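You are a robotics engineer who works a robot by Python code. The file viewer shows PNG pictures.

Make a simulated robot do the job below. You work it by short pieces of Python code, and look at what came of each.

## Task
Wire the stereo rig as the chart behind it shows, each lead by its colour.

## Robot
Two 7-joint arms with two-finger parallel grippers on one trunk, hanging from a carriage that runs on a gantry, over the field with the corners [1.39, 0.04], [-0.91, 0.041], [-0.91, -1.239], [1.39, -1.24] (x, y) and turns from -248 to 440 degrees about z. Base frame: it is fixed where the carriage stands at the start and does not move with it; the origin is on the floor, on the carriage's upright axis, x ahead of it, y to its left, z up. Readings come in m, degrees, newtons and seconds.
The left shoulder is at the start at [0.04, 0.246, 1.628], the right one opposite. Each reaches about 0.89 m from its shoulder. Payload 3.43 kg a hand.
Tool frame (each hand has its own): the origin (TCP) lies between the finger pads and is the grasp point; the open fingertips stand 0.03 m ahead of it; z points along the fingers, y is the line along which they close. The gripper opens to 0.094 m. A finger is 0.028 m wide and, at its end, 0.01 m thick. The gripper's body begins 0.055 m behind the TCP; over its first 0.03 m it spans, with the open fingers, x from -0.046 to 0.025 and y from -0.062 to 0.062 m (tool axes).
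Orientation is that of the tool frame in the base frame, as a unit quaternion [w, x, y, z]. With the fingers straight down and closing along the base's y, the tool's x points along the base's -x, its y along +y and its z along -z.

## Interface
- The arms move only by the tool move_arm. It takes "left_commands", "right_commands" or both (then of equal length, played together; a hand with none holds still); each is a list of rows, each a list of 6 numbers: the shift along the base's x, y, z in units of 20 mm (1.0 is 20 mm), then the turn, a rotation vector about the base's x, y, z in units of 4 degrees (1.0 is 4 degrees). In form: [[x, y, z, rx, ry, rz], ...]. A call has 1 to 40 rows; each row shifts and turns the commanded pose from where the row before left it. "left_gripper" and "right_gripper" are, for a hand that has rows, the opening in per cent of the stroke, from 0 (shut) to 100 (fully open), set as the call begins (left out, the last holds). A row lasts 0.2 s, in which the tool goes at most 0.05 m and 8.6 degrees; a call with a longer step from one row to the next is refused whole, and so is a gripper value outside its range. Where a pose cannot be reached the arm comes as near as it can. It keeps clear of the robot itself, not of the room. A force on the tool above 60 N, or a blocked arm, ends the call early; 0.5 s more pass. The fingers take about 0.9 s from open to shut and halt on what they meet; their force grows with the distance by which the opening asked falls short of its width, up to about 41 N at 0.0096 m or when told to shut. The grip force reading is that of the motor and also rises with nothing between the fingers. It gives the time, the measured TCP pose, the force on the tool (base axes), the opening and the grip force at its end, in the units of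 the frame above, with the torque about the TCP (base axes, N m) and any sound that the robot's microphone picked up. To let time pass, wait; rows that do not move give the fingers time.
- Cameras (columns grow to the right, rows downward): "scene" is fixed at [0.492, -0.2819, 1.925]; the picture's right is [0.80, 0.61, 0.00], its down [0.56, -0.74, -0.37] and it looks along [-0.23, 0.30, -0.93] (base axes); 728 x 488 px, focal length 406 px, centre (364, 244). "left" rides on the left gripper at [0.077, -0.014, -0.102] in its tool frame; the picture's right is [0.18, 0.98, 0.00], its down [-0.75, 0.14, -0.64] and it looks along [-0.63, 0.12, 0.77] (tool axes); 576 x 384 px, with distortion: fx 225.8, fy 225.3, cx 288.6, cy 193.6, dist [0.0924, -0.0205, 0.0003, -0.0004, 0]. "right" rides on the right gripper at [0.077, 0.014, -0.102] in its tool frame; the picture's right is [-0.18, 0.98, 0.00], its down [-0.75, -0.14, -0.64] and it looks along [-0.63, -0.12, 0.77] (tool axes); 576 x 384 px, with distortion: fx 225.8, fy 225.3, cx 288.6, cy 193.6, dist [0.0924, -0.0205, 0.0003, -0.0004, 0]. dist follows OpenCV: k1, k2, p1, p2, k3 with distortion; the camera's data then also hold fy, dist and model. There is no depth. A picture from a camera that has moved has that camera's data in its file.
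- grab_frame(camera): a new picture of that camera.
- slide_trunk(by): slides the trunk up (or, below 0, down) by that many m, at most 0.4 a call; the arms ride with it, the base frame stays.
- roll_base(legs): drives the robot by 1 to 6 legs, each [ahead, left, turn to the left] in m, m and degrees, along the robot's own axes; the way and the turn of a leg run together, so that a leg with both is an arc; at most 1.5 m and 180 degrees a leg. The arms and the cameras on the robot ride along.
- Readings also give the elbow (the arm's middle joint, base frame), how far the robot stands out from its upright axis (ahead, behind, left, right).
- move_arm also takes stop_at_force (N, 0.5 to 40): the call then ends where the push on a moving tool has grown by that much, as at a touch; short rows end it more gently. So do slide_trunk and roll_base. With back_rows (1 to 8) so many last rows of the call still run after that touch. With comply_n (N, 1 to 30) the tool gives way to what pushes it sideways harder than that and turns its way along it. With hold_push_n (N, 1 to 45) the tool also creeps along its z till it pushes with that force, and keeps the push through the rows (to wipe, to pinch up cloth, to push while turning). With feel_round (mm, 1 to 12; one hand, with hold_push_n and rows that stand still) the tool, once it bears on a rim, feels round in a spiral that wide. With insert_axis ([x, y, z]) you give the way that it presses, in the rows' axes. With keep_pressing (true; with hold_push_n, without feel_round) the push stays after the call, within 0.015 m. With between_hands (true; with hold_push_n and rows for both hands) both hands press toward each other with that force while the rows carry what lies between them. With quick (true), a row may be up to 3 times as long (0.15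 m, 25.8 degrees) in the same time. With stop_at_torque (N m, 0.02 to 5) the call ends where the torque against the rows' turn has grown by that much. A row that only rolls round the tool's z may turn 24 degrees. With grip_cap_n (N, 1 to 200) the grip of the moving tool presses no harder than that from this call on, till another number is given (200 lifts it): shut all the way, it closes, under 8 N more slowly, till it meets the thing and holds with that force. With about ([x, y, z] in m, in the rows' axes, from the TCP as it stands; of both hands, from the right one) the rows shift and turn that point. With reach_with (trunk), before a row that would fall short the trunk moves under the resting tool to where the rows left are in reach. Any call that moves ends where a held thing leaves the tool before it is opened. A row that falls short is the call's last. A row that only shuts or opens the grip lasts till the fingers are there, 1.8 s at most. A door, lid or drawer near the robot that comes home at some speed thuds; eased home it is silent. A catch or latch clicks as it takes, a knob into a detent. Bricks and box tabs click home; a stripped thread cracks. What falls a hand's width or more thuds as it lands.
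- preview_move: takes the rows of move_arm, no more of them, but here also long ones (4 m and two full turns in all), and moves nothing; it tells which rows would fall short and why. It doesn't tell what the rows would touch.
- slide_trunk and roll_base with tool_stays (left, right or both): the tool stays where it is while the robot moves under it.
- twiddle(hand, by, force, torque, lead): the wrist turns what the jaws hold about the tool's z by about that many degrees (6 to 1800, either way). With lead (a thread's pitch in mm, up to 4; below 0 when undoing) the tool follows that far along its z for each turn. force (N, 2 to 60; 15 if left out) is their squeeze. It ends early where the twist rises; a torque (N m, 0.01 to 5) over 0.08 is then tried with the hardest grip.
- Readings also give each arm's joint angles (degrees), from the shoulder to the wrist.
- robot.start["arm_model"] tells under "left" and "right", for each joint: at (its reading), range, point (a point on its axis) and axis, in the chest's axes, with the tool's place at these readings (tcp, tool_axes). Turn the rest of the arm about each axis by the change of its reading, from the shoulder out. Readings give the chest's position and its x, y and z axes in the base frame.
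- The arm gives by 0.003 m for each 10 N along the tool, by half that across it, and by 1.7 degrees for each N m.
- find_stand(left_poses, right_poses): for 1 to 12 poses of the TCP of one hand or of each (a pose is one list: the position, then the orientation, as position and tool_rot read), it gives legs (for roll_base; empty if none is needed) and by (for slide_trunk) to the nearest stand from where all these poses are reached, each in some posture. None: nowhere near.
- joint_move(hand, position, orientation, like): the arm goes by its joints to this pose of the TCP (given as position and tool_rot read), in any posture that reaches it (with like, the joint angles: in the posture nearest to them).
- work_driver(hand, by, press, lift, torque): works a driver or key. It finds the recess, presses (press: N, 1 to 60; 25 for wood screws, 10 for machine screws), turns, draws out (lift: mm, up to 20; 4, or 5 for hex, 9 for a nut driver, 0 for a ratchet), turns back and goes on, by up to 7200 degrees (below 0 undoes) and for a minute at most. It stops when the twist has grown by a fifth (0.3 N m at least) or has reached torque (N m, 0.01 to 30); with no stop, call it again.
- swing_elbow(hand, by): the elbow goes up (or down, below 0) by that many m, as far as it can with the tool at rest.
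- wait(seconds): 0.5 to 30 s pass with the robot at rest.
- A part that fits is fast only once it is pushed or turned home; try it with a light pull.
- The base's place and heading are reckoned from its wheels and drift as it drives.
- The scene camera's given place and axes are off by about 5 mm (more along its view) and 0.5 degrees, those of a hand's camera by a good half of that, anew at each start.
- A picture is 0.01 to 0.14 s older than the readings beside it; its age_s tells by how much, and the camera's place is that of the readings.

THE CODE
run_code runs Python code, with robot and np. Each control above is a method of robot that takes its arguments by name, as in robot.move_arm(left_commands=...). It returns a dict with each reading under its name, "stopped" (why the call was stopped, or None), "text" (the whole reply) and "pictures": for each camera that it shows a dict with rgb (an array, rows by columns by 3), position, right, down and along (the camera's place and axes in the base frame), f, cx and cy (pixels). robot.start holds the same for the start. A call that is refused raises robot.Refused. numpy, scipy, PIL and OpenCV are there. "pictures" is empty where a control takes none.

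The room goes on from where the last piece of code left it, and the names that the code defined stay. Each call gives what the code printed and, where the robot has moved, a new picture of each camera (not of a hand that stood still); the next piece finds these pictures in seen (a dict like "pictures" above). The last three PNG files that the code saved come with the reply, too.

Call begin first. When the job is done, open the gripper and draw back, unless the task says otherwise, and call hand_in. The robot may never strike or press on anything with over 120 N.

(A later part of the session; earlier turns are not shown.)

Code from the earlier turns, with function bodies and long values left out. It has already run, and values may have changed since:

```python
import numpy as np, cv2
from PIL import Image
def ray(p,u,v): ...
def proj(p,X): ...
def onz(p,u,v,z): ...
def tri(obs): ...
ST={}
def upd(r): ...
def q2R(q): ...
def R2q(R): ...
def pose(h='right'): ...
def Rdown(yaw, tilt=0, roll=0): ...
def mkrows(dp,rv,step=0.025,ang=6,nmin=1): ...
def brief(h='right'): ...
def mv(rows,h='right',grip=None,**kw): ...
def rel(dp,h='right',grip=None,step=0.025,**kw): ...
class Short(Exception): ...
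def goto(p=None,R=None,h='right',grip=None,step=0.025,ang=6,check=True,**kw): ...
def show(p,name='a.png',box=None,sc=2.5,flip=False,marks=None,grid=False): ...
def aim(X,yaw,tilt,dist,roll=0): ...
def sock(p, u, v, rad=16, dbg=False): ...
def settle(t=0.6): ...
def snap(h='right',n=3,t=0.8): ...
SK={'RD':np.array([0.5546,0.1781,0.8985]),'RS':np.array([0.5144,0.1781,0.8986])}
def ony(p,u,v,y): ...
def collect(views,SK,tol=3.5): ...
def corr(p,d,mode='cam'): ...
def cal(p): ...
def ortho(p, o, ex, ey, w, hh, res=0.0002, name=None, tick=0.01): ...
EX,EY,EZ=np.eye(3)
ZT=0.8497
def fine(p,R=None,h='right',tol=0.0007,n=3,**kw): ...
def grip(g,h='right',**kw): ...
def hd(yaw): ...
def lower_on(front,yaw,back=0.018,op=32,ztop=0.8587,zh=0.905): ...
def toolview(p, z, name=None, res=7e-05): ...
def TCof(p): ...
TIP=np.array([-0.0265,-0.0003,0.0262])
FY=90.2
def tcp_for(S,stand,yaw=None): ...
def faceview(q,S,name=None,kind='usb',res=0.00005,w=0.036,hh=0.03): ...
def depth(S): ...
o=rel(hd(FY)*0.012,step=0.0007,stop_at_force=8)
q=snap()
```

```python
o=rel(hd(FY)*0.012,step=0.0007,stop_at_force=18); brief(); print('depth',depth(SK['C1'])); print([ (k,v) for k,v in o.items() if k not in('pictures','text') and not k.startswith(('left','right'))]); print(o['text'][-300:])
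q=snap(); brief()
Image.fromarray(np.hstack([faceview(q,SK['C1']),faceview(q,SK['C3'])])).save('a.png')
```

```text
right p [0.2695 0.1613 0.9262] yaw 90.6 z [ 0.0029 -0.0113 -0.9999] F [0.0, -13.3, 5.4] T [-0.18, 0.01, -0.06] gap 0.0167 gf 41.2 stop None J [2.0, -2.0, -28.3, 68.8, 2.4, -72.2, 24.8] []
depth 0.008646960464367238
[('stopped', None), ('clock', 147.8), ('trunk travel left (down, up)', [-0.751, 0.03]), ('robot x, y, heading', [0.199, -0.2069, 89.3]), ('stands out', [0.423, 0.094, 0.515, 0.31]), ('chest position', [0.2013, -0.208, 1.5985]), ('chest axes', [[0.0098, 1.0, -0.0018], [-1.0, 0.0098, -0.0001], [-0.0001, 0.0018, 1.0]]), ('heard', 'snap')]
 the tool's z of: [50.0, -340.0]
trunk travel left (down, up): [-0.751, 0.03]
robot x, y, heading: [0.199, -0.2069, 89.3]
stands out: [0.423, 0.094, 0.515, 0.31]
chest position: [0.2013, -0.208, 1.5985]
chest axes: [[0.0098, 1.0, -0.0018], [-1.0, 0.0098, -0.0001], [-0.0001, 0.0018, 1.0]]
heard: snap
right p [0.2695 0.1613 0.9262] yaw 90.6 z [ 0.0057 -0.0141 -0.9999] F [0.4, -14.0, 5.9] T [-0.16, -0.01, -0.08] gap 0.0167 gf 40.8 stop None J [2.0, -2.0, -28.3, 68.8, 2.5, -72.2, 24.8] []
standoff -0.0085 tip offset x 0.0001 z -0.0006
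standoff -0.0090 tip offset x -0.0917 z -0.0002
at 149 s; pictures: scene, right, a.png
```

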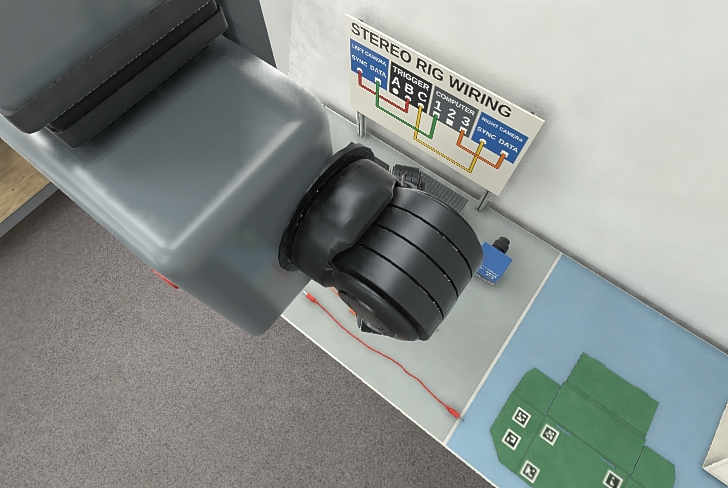

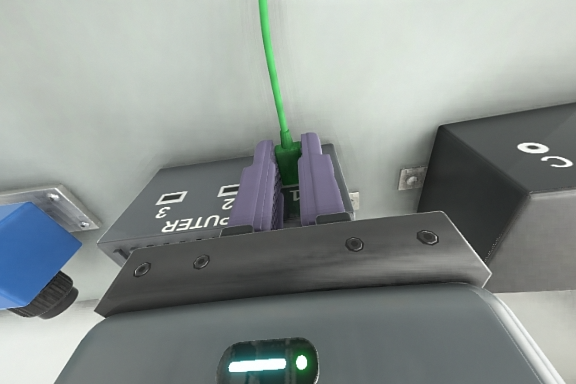

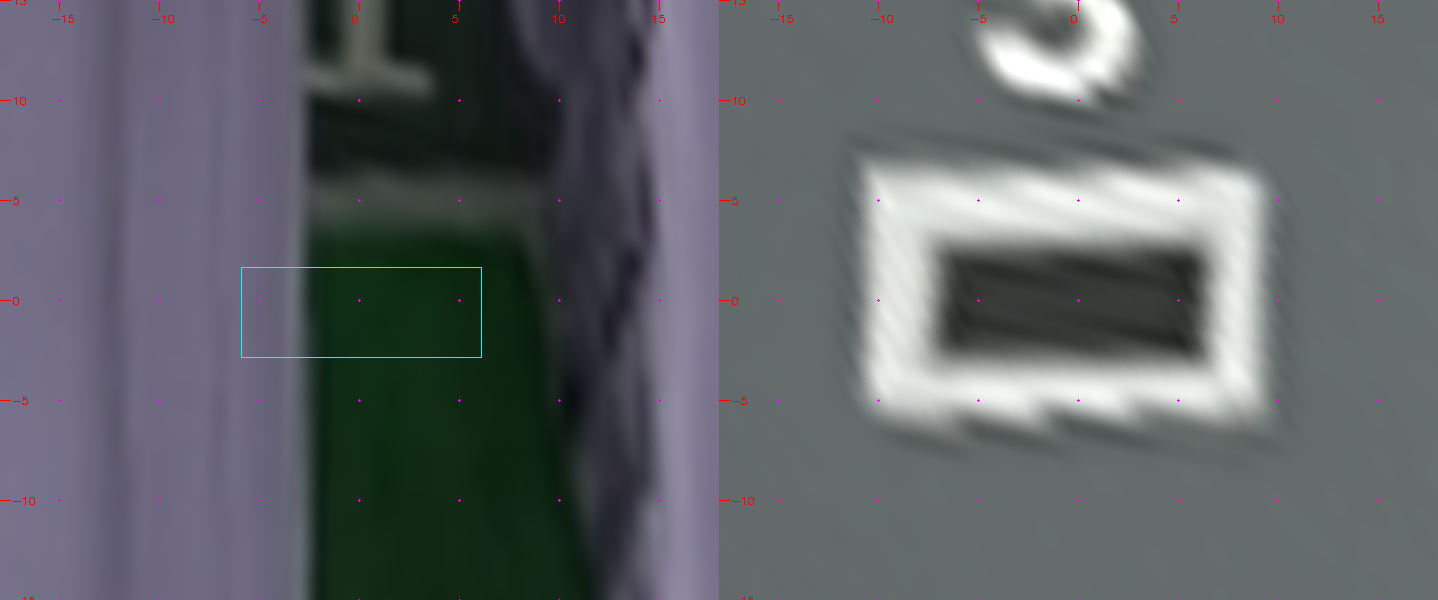

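```python
def mv(rows,h='right',grip=None,**kw):
    out=None
    for i in range(0,len(rows),40):
        a={h+'_commands':rows[i:i+40]}
        if grip is not None: a[h+'_gripper']=grip
        out=upd(robot.move_arm(**a,**kw))
        if out.get('heard'): print('HEARD',out['heard'])
        if out['stopped']: print('STOPPED',out['stopped'][:90]); break
    return out
def brief(h='right'):
    p,R=pose(h)
    print(h,'p',p,'yaw %.1f'%np.degrees(np.arctan2(-R[1,0],-R[0,0])),'z',R[:,2].round(3),'F',ST[h+'_wrist_force'],'T',ST[h+'_wrist_torque'],'gap',ST[h+'_finger_gap'],'gf',ST[h+'_grip_force'],'J',[int(j) for j in ST[h+'_joint angles']])
def pulltest(S,f=2.5):
    for i in range(12):
        settle(0.5); F=np.array(ST['right_wrist_force'])@hd(FY)
        print('  F %.1f depth %.4f'%(F,depth(S)),ST['right_wrist_force'])
        if F>f: break
        rel(-hd(FY)*(0.0015 if F<-5 else 0.0006))
    rel(hd(FY)*0.001); settle(0.5); brief()
pulltest(SK['C1'])
```

```text
F -13.7 depth 0.0086 [0.8, -13.7, 7.8]
  F -12.2 depth 0.0085 [1.1, -12.2, 5.4]
  F -8.4 depth 0.0086 [-0.2, -8.4, 3.3]
  F -6.3 depth 0.0086 [1.0, -6.3, 2.3]
  F -5.9 depth 0.0086 [0.2, -5.9, 1.3]
  F -0.1 depth 0.0086 [-1.8, -0.1, -3.3]
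  F 0.1 depth 0.0086 [-0.6, 0.1, -4.1]
  F 1.5 depth 0.0086 [-1.5, 1.5, -1.3]
  F 1.6 depth 0.0086 [-0.7, 1.6, -1.4]
  F 1.8 depth 0.0086 [-1.9, 1.8, -1.5]
  F 6.1 depth 0.0086 [-1.7, 6.1, -5.6]
right p [0.2695 0.1608 0.9259] yaw 90.4 z [ 0.001  0.004 -1.   ] F [-0.7, 3.1, 0.4] T [0.07, 0.03, 0.02] gap 0.0167 gf 40.9 J [1, -1, -28, 69, 3, -71, 25]
at 158 s; pictures: scene
```

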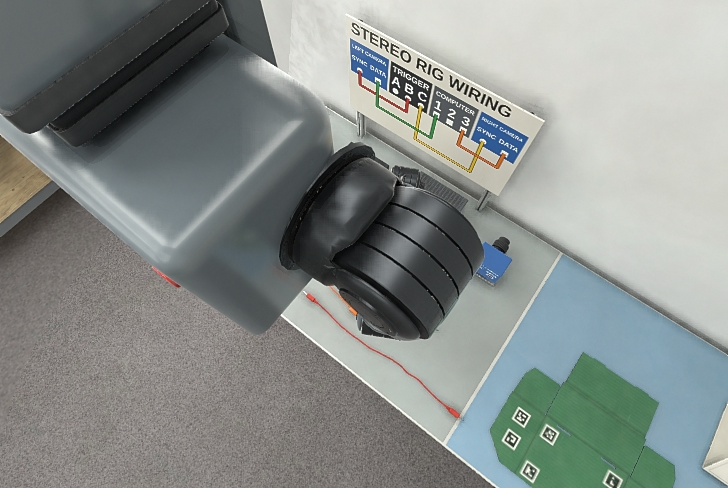

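```python
rel(hd(FY)*0.0015); settle(0.5); brief()
grip(30); brief()
rel([0,-0.003,0.04],step=0.008)
goto([0.26,0.09,0.98],Rdown(90,10),grip=100)
q=snap(); show(q,'a.png',sc=2,flip=True)
o=upd(robot.roll_base(legs=[[0,0.45,0]])); brief(); print(ST['robot x, y, heading'])
```

```text
right p [0.2695 0.1609 0.9259] yaw 90.5 z [ 0.001  0.001 -1.   ] F [-0.1, -0.4, 0.1] T [-0.01, 0.0, -0.02] gap 0.0167 gf 41.0 J [1, -1, -28, 69, 2, -71, 25]
right p [0.2696 0.1608 0.9258] yaw 90.5 z [ 0.003  0.003 -1.   ] F [0.2, -0.3, -0.2] T [-0.02, -0.02, -0.01] gap 0.0278 gf 0.0 J [1, -1, -28, 69, 2, -71, 25]
right p [-0.1826  0.0932  0.9828] yaw 90.1 z [-0.002  0.173 -0.985] F [0.1, 1.3, -0.3] T [0.02, -0.01, -0.02] gap 0.0939 gf 0.1 J [-8, 12, -47, 94, 16, -72, 32]
[-0.2418, -0.2032, 89.6]
at 167 s; pictures: scene, right, left, a.png
```

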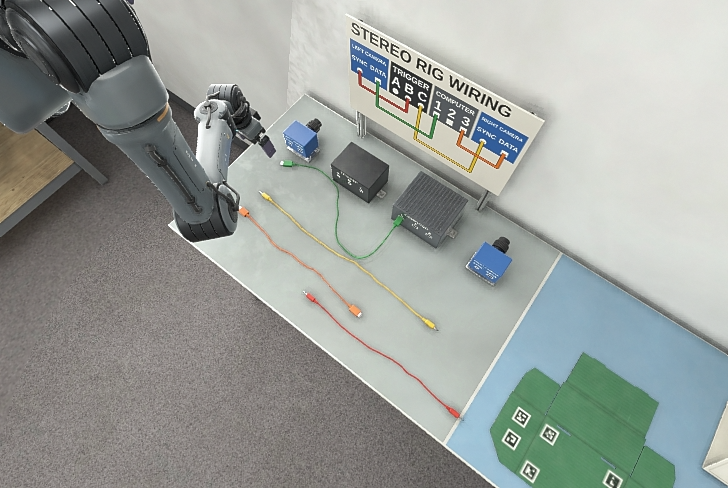

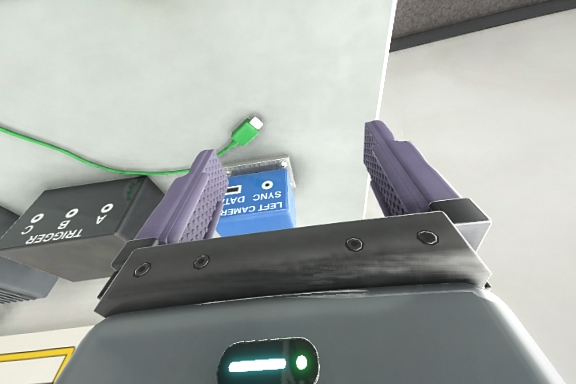

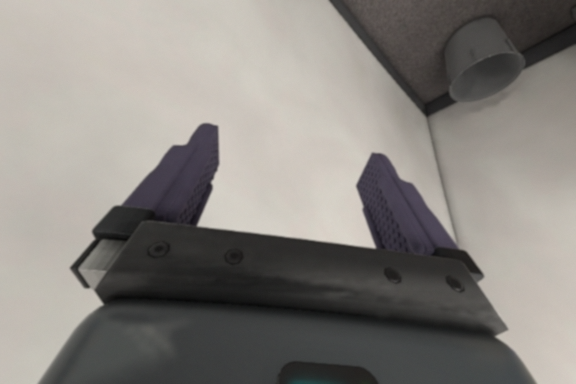

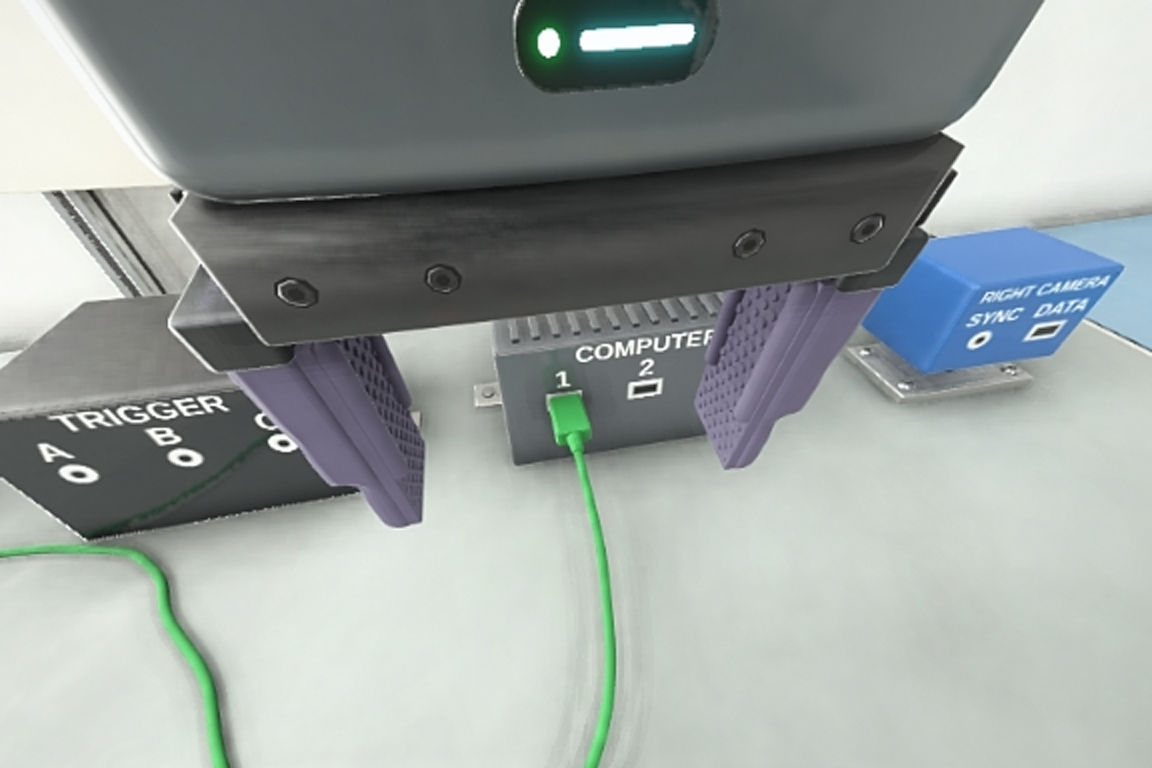

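```python
L=[]
Xc=np.array([-0.11,0.179,0.9])
for X,yaw,tilt,dist in [(Xc,90,0,0.07),(Xc,90,30,0.07),(Xc,125,15,0.08),(Xc,60,15,0.08),(np.array([0.03,0.179,0.9]),80,20,0.12),(np.array([0.07,0.179,0.9]),85,5,0.08)]:
    p,R=aim(X,yaw,tilt,dist)
    try: goto(p,R)
    except Short as e: print('skip',e); continue
    L.append(snap()); brief()
Image.fromarray(np.vstack([np.hstack([show(L[i],None,(100,60,500,260),1.8,grid=False) for i in (j,j+1)]) for j in (0,2,4) if j+1<len(L)])).save('a.png')
Lc=[cal(p) for p in L]
Image.fromarray(np.vstack([ortho(Lc[i],[0.0,0.179,0.9],EX,EZ,0.36,0.08,0.00025) for i in (1,len(L)-2,len(L)-1)])).save('b.png')
```

```text
right p [-0.117   0.1409  0.9691] yaw 90.3 z [-0.001  0.007 -1.   ] F [-0.6, -0.1, 0.3] T [-0.02, 0.0, -0.02] gap 0.0939 gf 0.0 J [-7, 3, -22, 87, 0, -78, 22]
right p [-0.1175  0.1096  0.9408] yaw 89.8 z [ 0.002  0.496 -0.868] F [-0.6, -0.9, 0.0] T [-0.01, 0.01, -0.01] gap 0.0939 gf 0.1 J [-13, 17, -46, 88, 27, -42, 25]
right p [-0.0803  0.1226  0.9638] yaw 125.1 z [-0.148  0.213 -0.966] F [-0.1, 0.6, 0.6] T [0.01, 0.0, -0.02] gap 0.0939 gf 0.0 J [-9, 24, -29, 94, -27, -54, 26]
right p [-0.1482  0.1273  0.9647] yaw 59.9 z [ 0.12   0.227 -0.966] F [0.8, -0.5, -0.4] T [0.03, 0.01, 0.03] gap 0.0939 gf 0.1 J [-3, 11, -49, 87, 31, -70, 50]
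right p [-0.001   0.0813  0.9799] yaw 79.8 z [ 0.068  0.334 -0.94 ] F [-0.1, -1.0, 0.1] T [0.03, 0.01, 0.02] gap 0.0939 gf 0.0 J [-22, 30, -30, 104, 7, -56, 46]
right p [0.0595 0.1291 0.9744] yaw 85.0 z [ 0.002  0.086 -0.996] F [0.6, -0.4, -0.1] T [0.02, 0.0, -0.01] gap 0.0939 gf 0.1 J [-13, 16, 0, 92, -43, -67, 50]
at 182 s; pictures: scene, right, a.png, b.png
```

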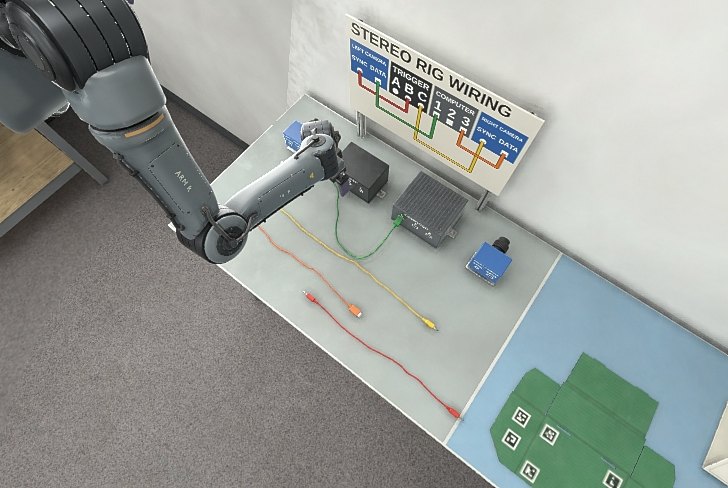

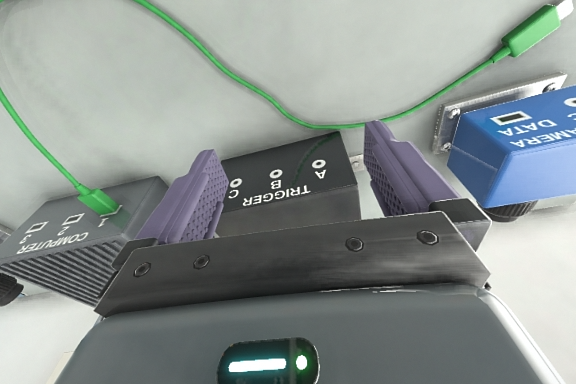

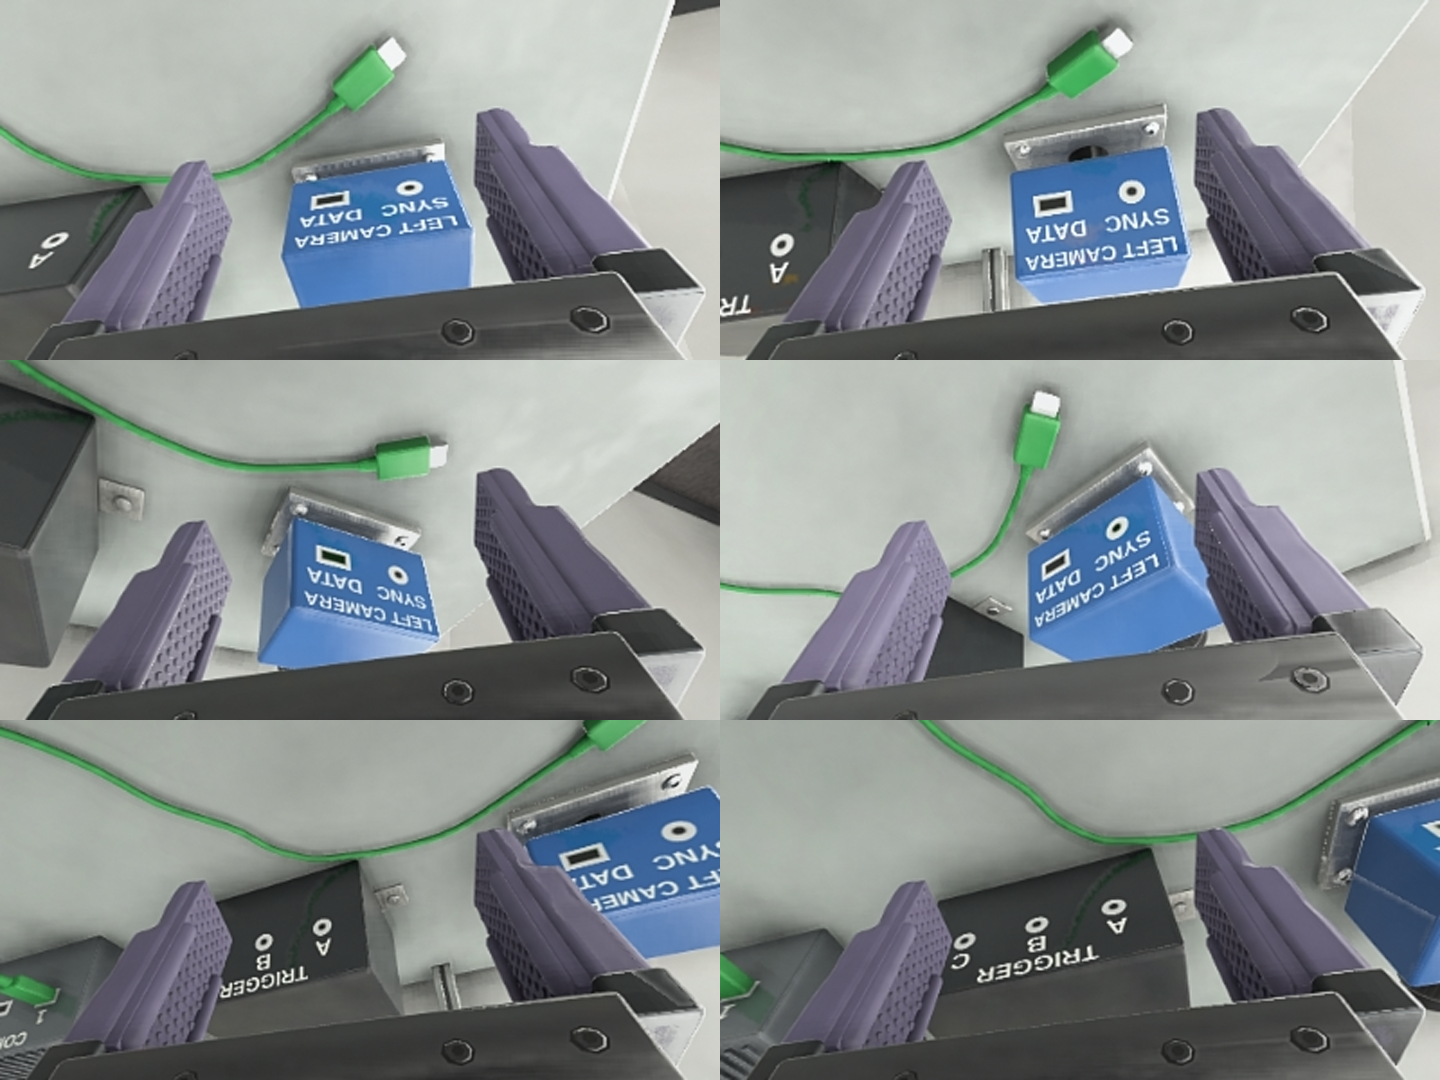

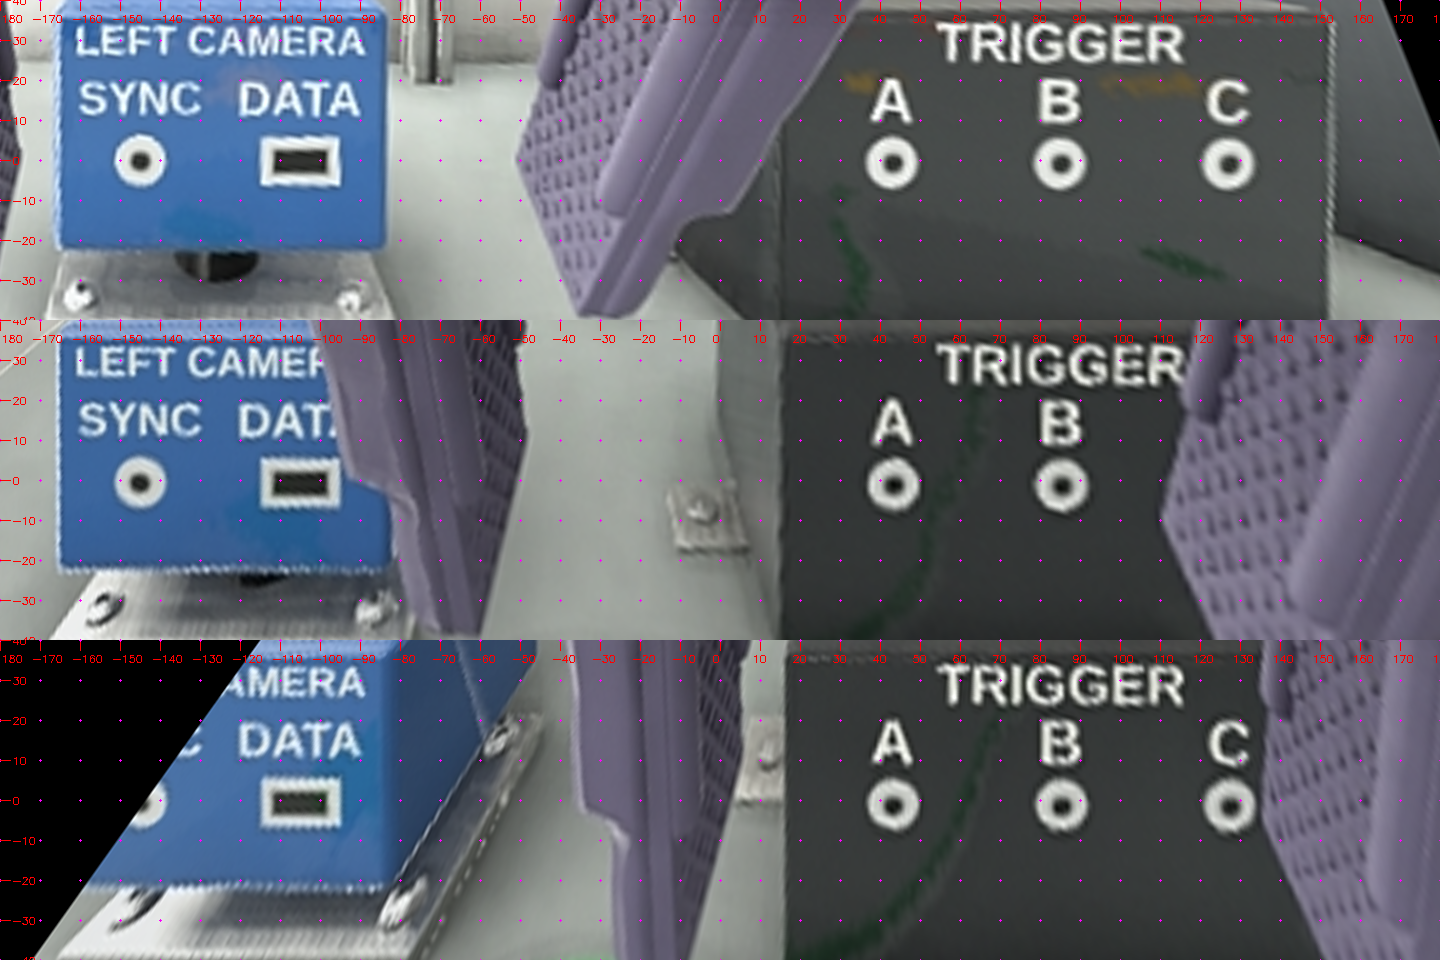

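```python
SK.update(LS=np.array([-0.145,0.179,0.8995]),LD=np.array([-0.105,0.179,0.8995]),TA=np.array([0.043,0.179,0.899]),TB=np.array([0.085,0.179,0.899]),TC=np.array([0.127,0.179,0.899]))
def survey(Lc,keys):
    ob=collect(Lc,{k:SK[k] for k in keys},tol=4.5)
    for k in keys:
        o=[(Lc[i],u,v) for i,kk,u,v in ob if kk==k]
        if len(o)>=3:
            X,e=tri(o); print(k,X,e); SK[k]=X
survey(Lc,['LS','LD','TA','TB','TC'])
Image.fromarray(np.vstack([np.hstack([ortho(Lc[i],[-0.115,0.135,0.8587],EX,EY,0.07,0.06,0.0001,tick=0.005) for i in (j,j+1)]) for j in (0,2)])).save('a.png')
```

```text
LS [-0.1448  0.1791  0.8995] [0.0002, 0.0001, 0.0004, 0.0005, 0.0003]
LD [-0.1048  0.179   0.8994] [0.0002, 0.0002, 0.0004, 0.0005, 0.0003, 0.0002]
TA [0.0429 0.1779 0.9004] [0.0012, 0.0009, 0.0009, 0.003, 0.0008, 0.0005]
TB [0.0854 0.179  0.8987] [0.0003, 0.0003, 0.0002, 0.0002]
TC [0.1275 0.179  0.8987] [0.0002, 0.0002, 0.0003]
at 182 s; pictures: a.png
```

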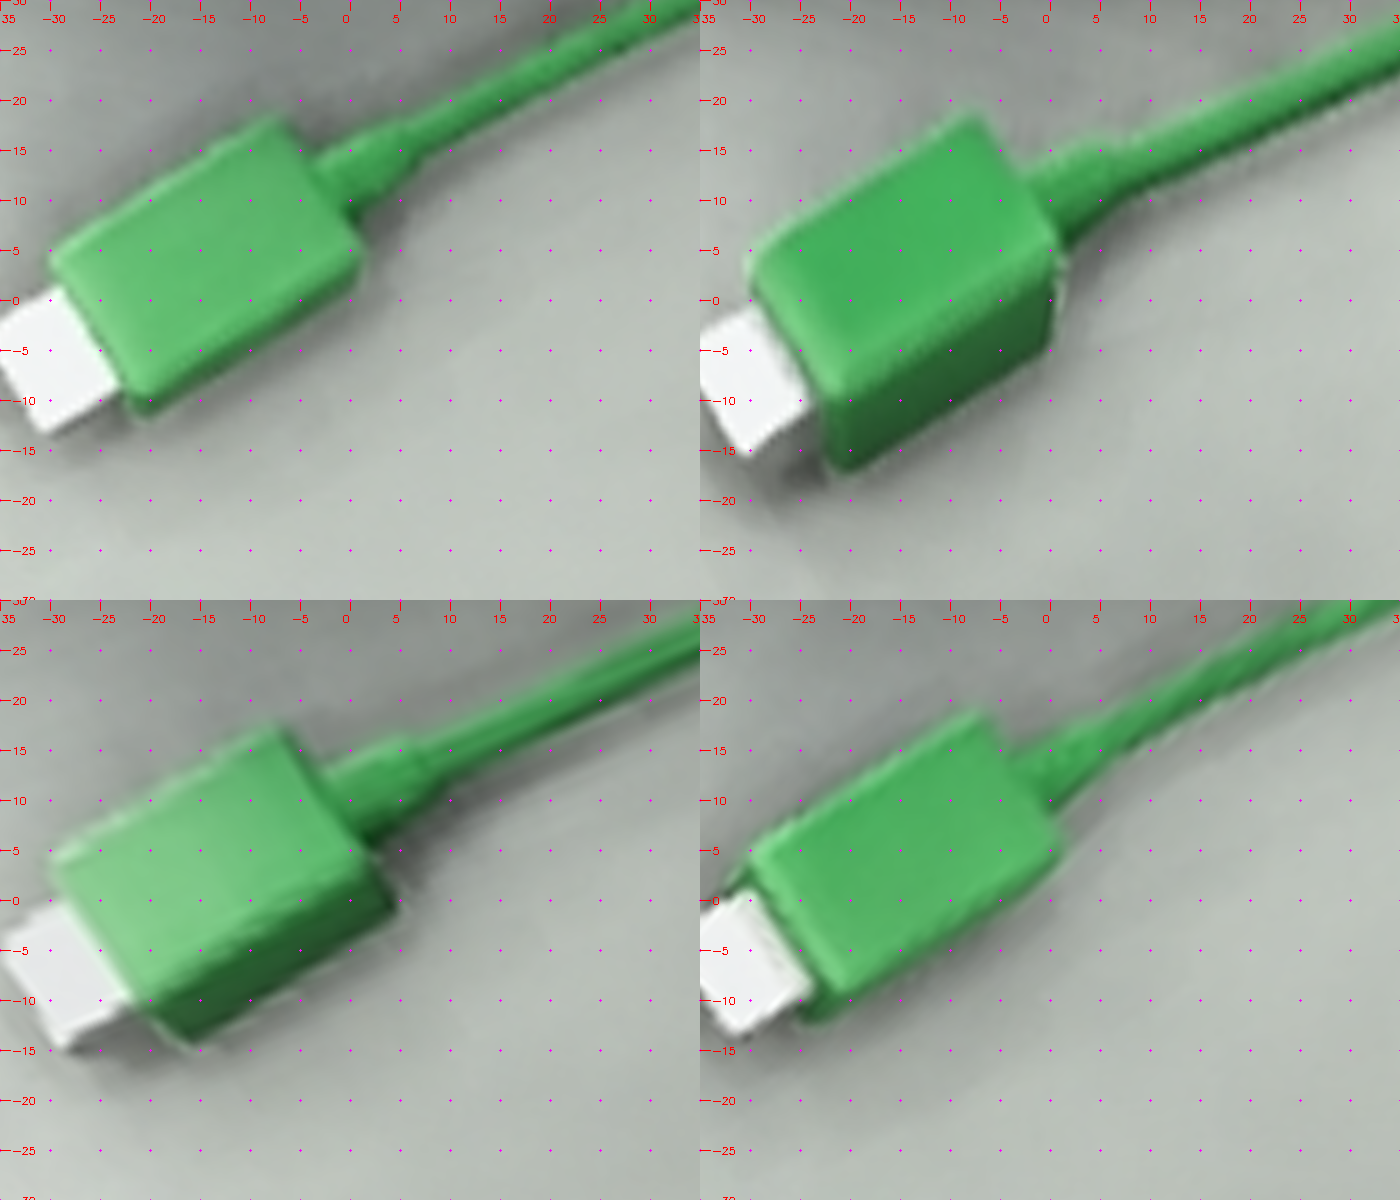

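```python
goto([-0.08,0.09,0.99],Rdown(120),grip=32)
goto([-0.12,0.12,0.98],Rdown(170,-8))
R=Rdown(212.3,-15); c=np.array([-0.1407,0.132,0])-0.019*hd(212.3)
tipc=np.array([c[0],c[1],ZT+0.0036+0.0005]); p=tipc-R@[0,0,0.03]; print(p)
goto(p+[0,0,0.03],R); fine(p+[0,0,0.03],R); brief()
o=goto(p,None,step=0.0015,stop_at_force=3); brief()
q=snap(); show(q,'a.png',(188,70,388,250),5)
```

```text
[-0.1312  0.138   0.8828]
right p [-0.1321  0.1371  0.9129] yaw -147.8 z [ 0.211  0.133 -0.968] F [-0.1, -0.2, 0.2] T [-0.01, 0.08, -0.01] gap 0.0303 gf 0.1 J [27, 17, -77, 68, -43, -61, -11]
right p [-0.1311  0.1365  0.8837] yaw -147.8 z [ 0.213  0.134 -0.968] F [0.1, -0.3, 0.1] T [-0.01, 0.01, 0.02] gap 0.0303 gf 0.1 J [27, 14, -82, 60, -36, -56, -14]
at 196 s; pictures: scene, right, a.png
```

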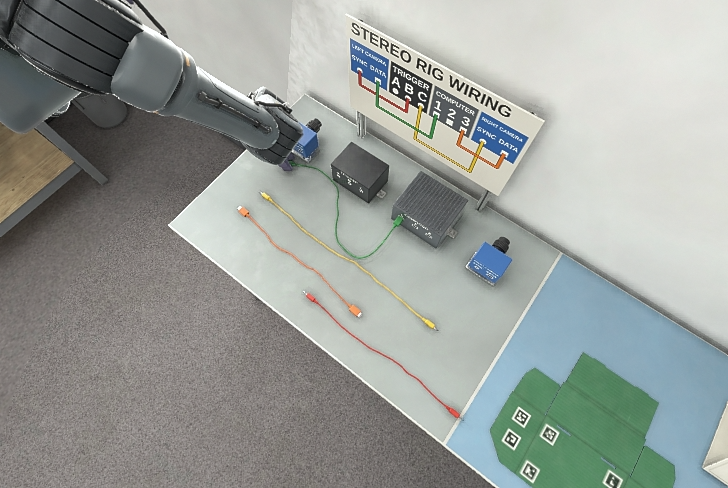

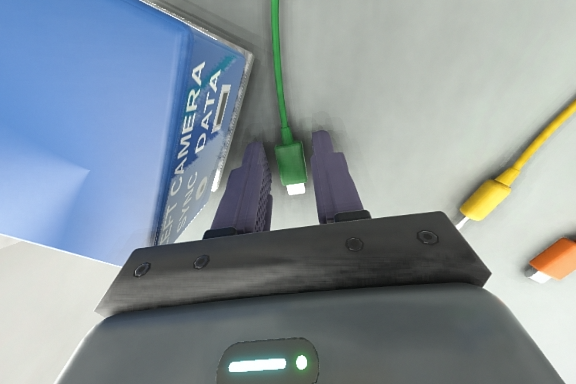

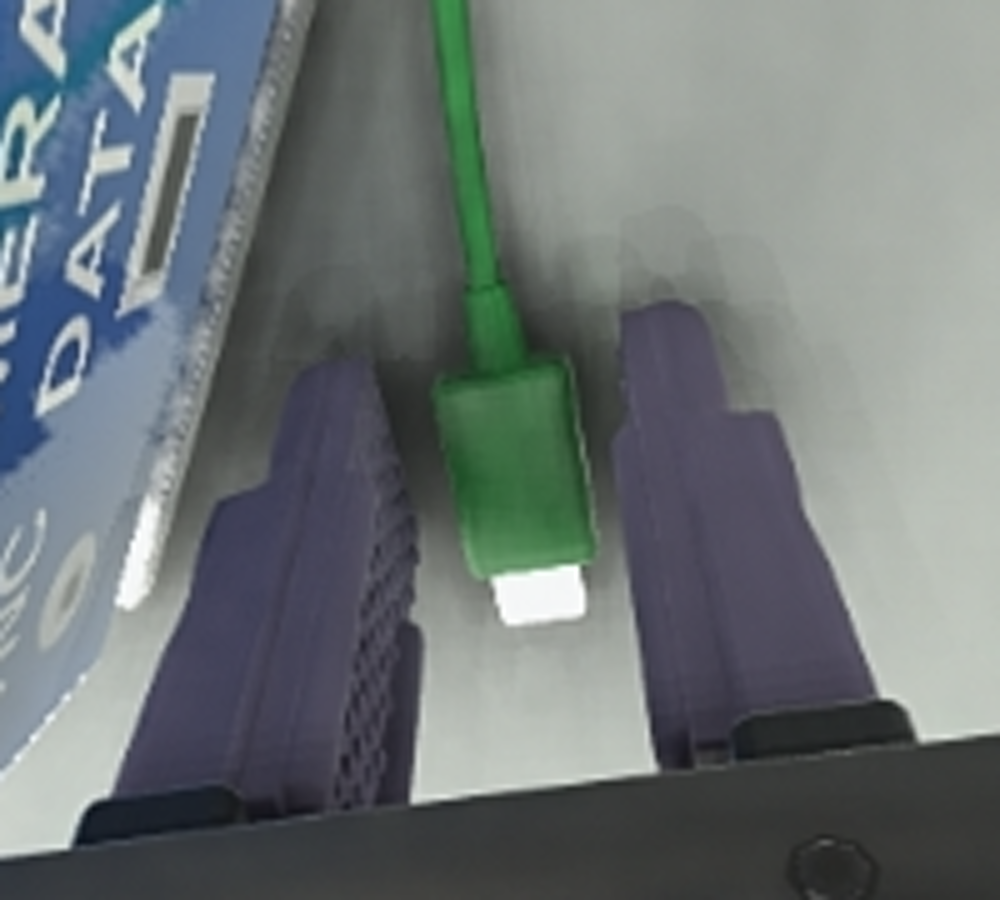

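```python
grip(0,grip_cap_n=20); brief()
z0=pose()[0][2]
rel([0,0,0.005],step=0.003)
goto([-0.125,0.085,z0+0.005],Rdown(185,-15),step=0.008,ang=4)
o=rel([0,0,-0.006],step=0.001,stop_at_force=2.5); brief()
grip(34); rel([0,0,0.03],step=0.01)
goto([-0.125,0.085,0.92],Rdown(185),grip=60)
q=cal(snap()); ortho(q,[-0.125,0.085,0.8587],EX,EY,0.1,0.08,0.0001,'a.png',tick=0.005)
```

```text
right p [-0.1309  0.1365  0.8837] yaw -147.8 z [ 0.213  0.134 -0.968] F [0.6, 0.2, 0.7] T [0.01, 0.01, 0.0] gap 0.0169 gf 19.5 J [27, 14, -82, 60, -36, -56, -14]
STOPPED stopped in row 6 (right hand): the force on the tool changed by as much as was asked; the 
right p [-0.1263  0.0844  0.8832] yaw -174.8 z [ 0.263  0.024 -0.965] F [0.0, 0.8, -0.3] T [0.0, -0.02, 0.02] gap 0.0169 gf 19.3 J [17, 14, -68, 64, -37, -67, 2]
at 205 s; pictures: scene, right, a.png
```

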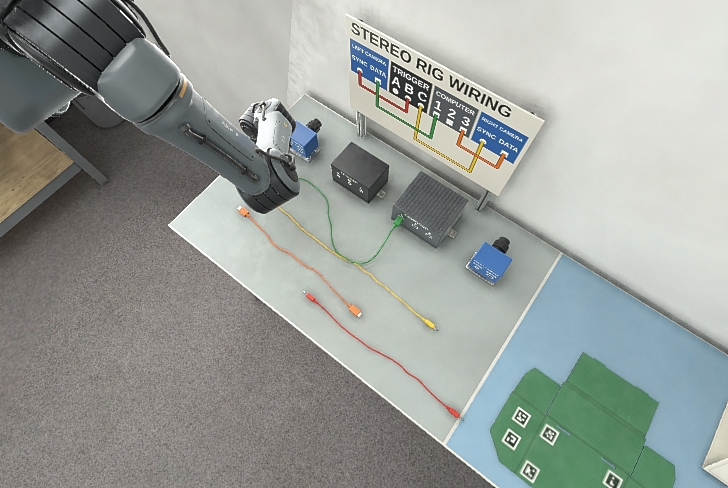

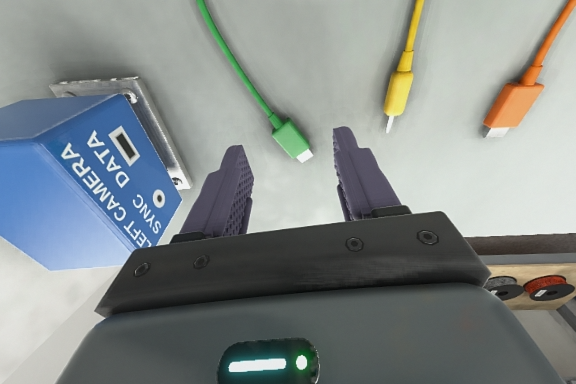

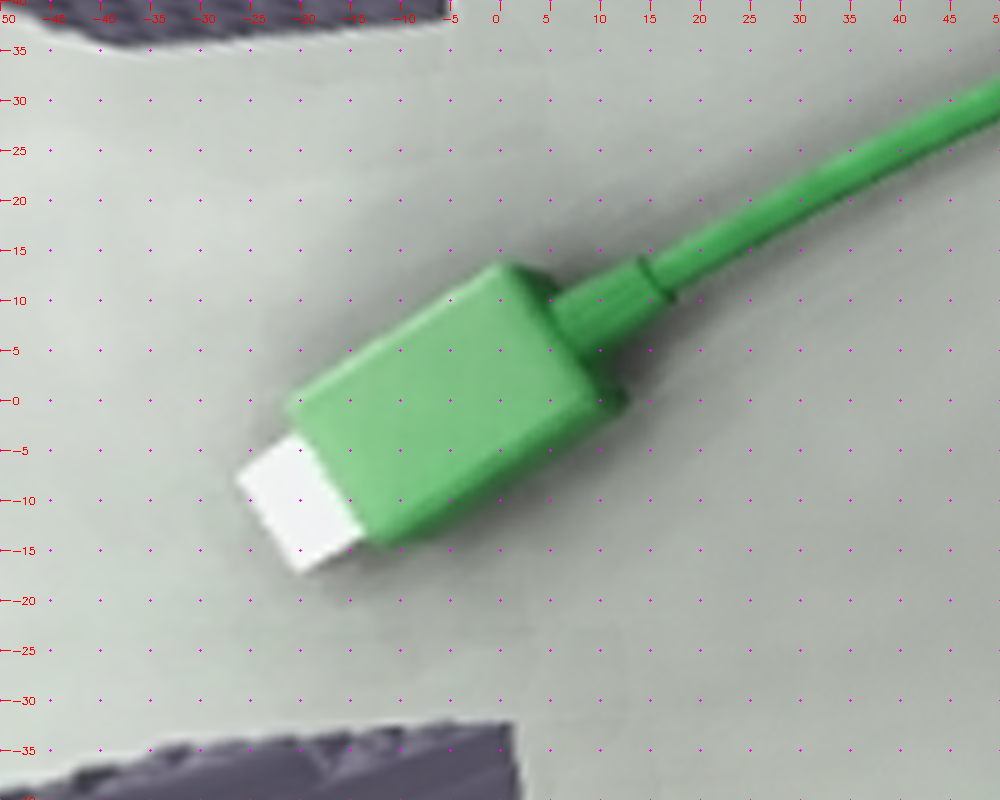

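```python
lower_on((-0.142,0.0775),213.3,back=0.0185)
p0=snap()
rel([0,0,0.0002])
grip(0,grip_cap_n=200); brief()
p1=snap()
rel([0,0,0.03],step=0.006); brief()
p2=snap()
Image.fromarray(np.hstack([toolview(p,0.021,res=0.0001) for p in (p0,p1,p2)])).save('a.png')
```

```text
STOPPED stopped in row 6 (right hand): the force on the tool changed by as much as was asked; the 
right p [-0.1254  0.087   0.8808] yaw -146.8 z [-0.005 -0.004 -1.   ] F [-0.6, 0.2, -0.4] T [0.0, 0.01, 0.0] gap 0.0301 gf 0.0 J [19, 21, -71, 69, -39, -46, -21]
right p [-0.1253  0.087   0.8809] yaw -146.8 z [-0.005 -0.004 -1.   ] F [0.1, 0.0, 0.7] T [0.02, 0.03, 0.02] gap 0.0167 gf 40.8 J [19, 21, -71, 69, -39, -46, -21]
right p [-0.1259  0.0879  0.9106] yaw -146.8 z [-0.005 -0.004 -1.   ] F [0.5, -0.3, 0.4] T [0.02, -0.02, 0.04] gap 0.0167 gf 40.6 J [19, 24, -69, 76, -45, -50, -17]
at 220 s; pictures: scene, right, a.png
```

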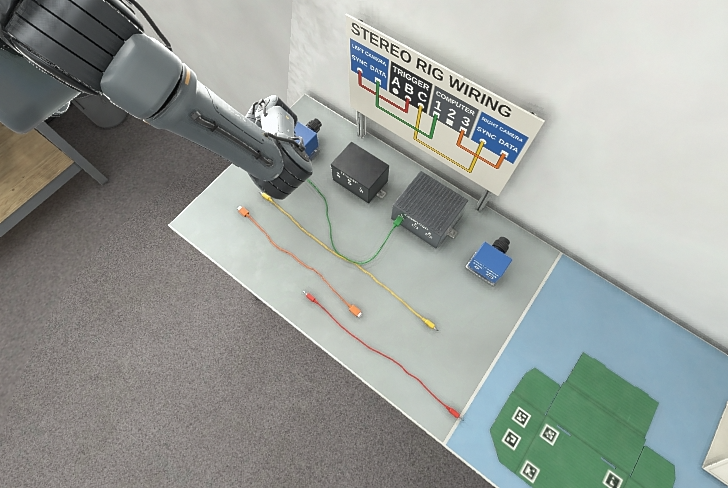

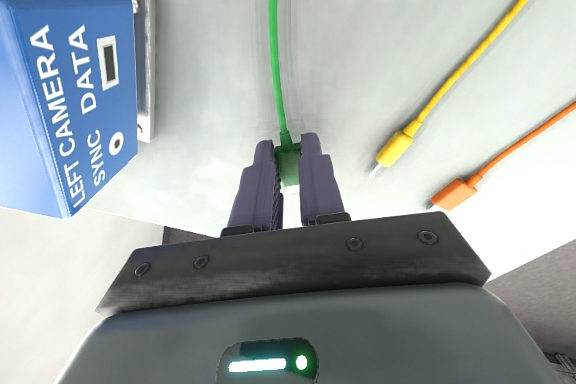

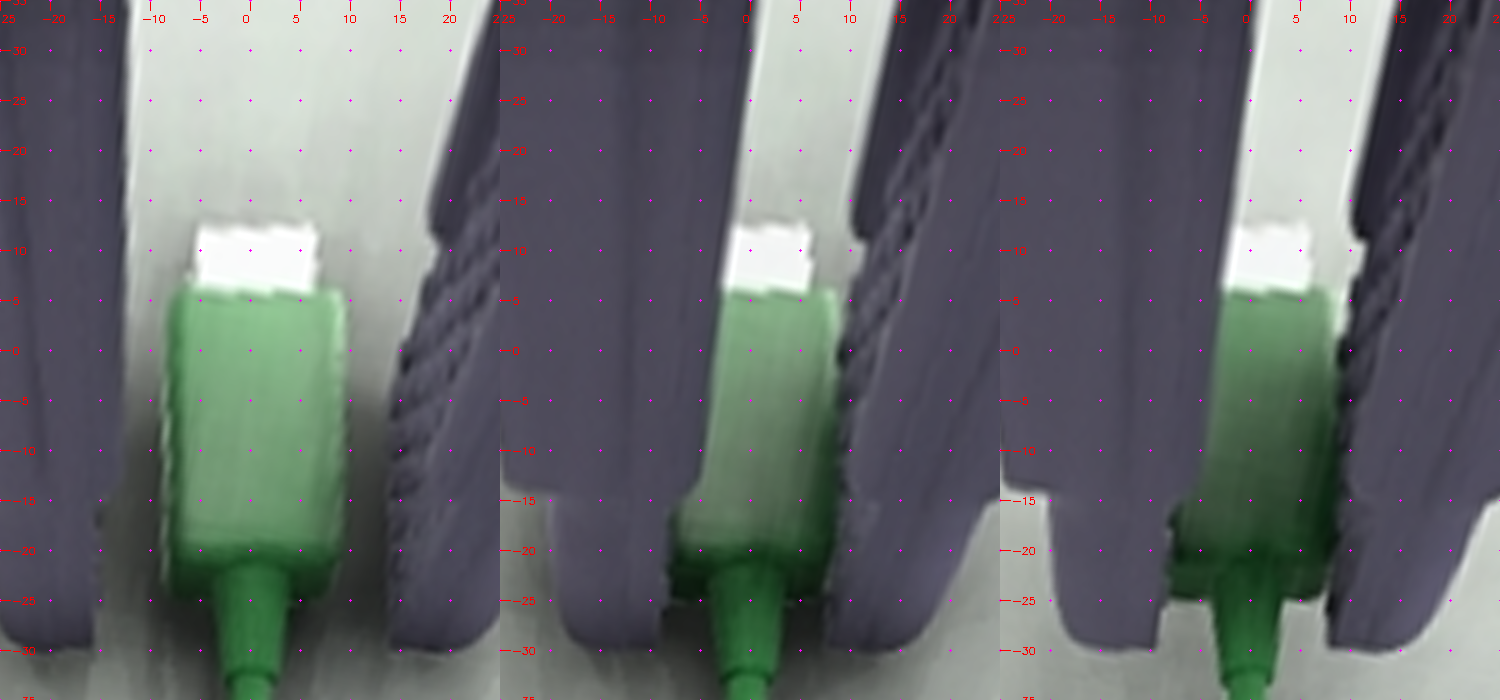

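```python
TIP=np.array([-0.0266,-0.0003,0.0258]); FY=90.0
goto([-0.115,0.08,0.925],Rdown(170),step=0.012,ang=5)
goto([-0.105,0.08,0.925],Rdown(125),step=0.012,ang=5)
goto([-0.105,0.11,0.925],Rdown(90),step=0.012,ang=5); brief()
p,R=tcp_for(SK['LD'],0.008); goto(p,R,step=0.008); fine(p,R); brief()
q=snap()
Image.fromarray(np.hstack([faceview(q,SK['LD']),toolview(q,0.021,res=0.07/600)])).save('a.png')
```

```text
right p [-0.1045  0.1125  0.9236] yaw 89.8 z [ 0.003 -0.003 -1.   ] F [-0.9, 0.0, -0.3] T [0.04, -0.01, 0.0] gap 0.0165 gf 40.6 J [-5, 11, -27, 81, -21, -69, 48]
right p [-0.1049  0.1442  0.9257] yaw 89.8 z [-0.004  0.001 -1.   ] F [0.2, -0.3, 1.0] T [-0.01, -0.03, -0.01] gap 0.0165 gf 40.9 J [-1, 9, -25, 76, -22, -69, 47]
standoff 0.0085 tip offset x -0.0001 z 0.0008
at 232 s; pictures: scene, right, a.png
```

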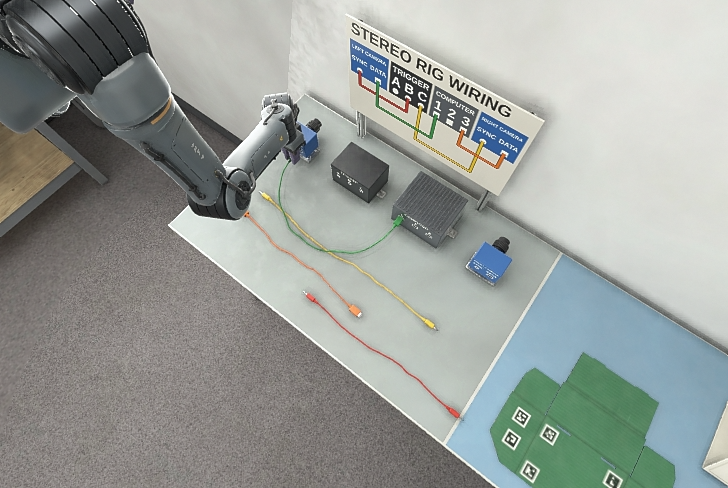

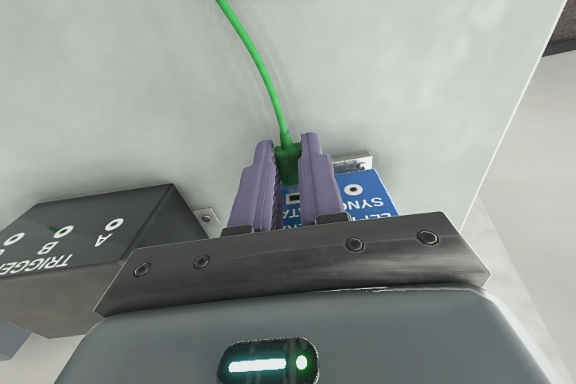

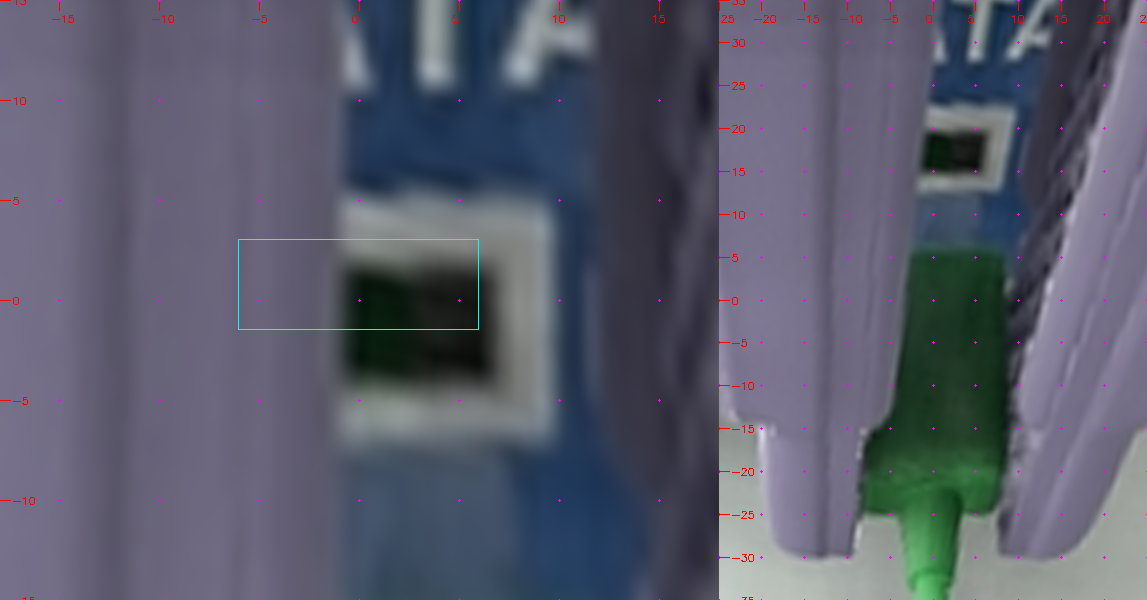

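```python
rel([0,0.003,-0.001],step=0.002); settle(); brief()
o=rel(hd(FY)*0.014,step=0.0007,stop_at_force=6); brief(); print('depth',depth(SK['LD']))
q=snap(); brief()
Image.fromarray(np.hstack([faceview(q,SK['LD']),toolview(q,0.021,res=0.07/600)])).save('a.png')
```

```text
right p [-0.1057  0.1473  0.9234] yaw 89.8 z [-0.001  0.001 -1.   ] F [0.2, -0.5, 0.5] T [0.02, -0.02, -0.01] gap 0.0169 gf 40.7 J [-1, 8, -25, 76, -22, -69, 47]
STOPPED stopped in row 12 (right hand): the force on the tool changed by as much as was asked; the
right p [-0.1059  0.1526  0.9245] yaw 89.8 z [-0.001  0.001 -1.   ] F [-0.5, -1.2, 0.4] T [-0.04, -0.01, 0.0] gap 0.0169 gf 41.6 J [0, 8, -25, 75, -22, -69, 46]
depth 0.0002132303755594533
right p [-0.1058  0.1525  0.9244] yaw 89.8 z [-0.004  0.004 -1.   ] F [0.2, -1.8, 2.9] T [0.06, 0.01, 0.01] gap 0.0169 gf 40.4 J [0, 8, -25, 75, -22, -69, 46]
standoff -0.0008 tip offset x -0.0004 z -0.0001
at 237 s; pictures: scene, right, a.png
```

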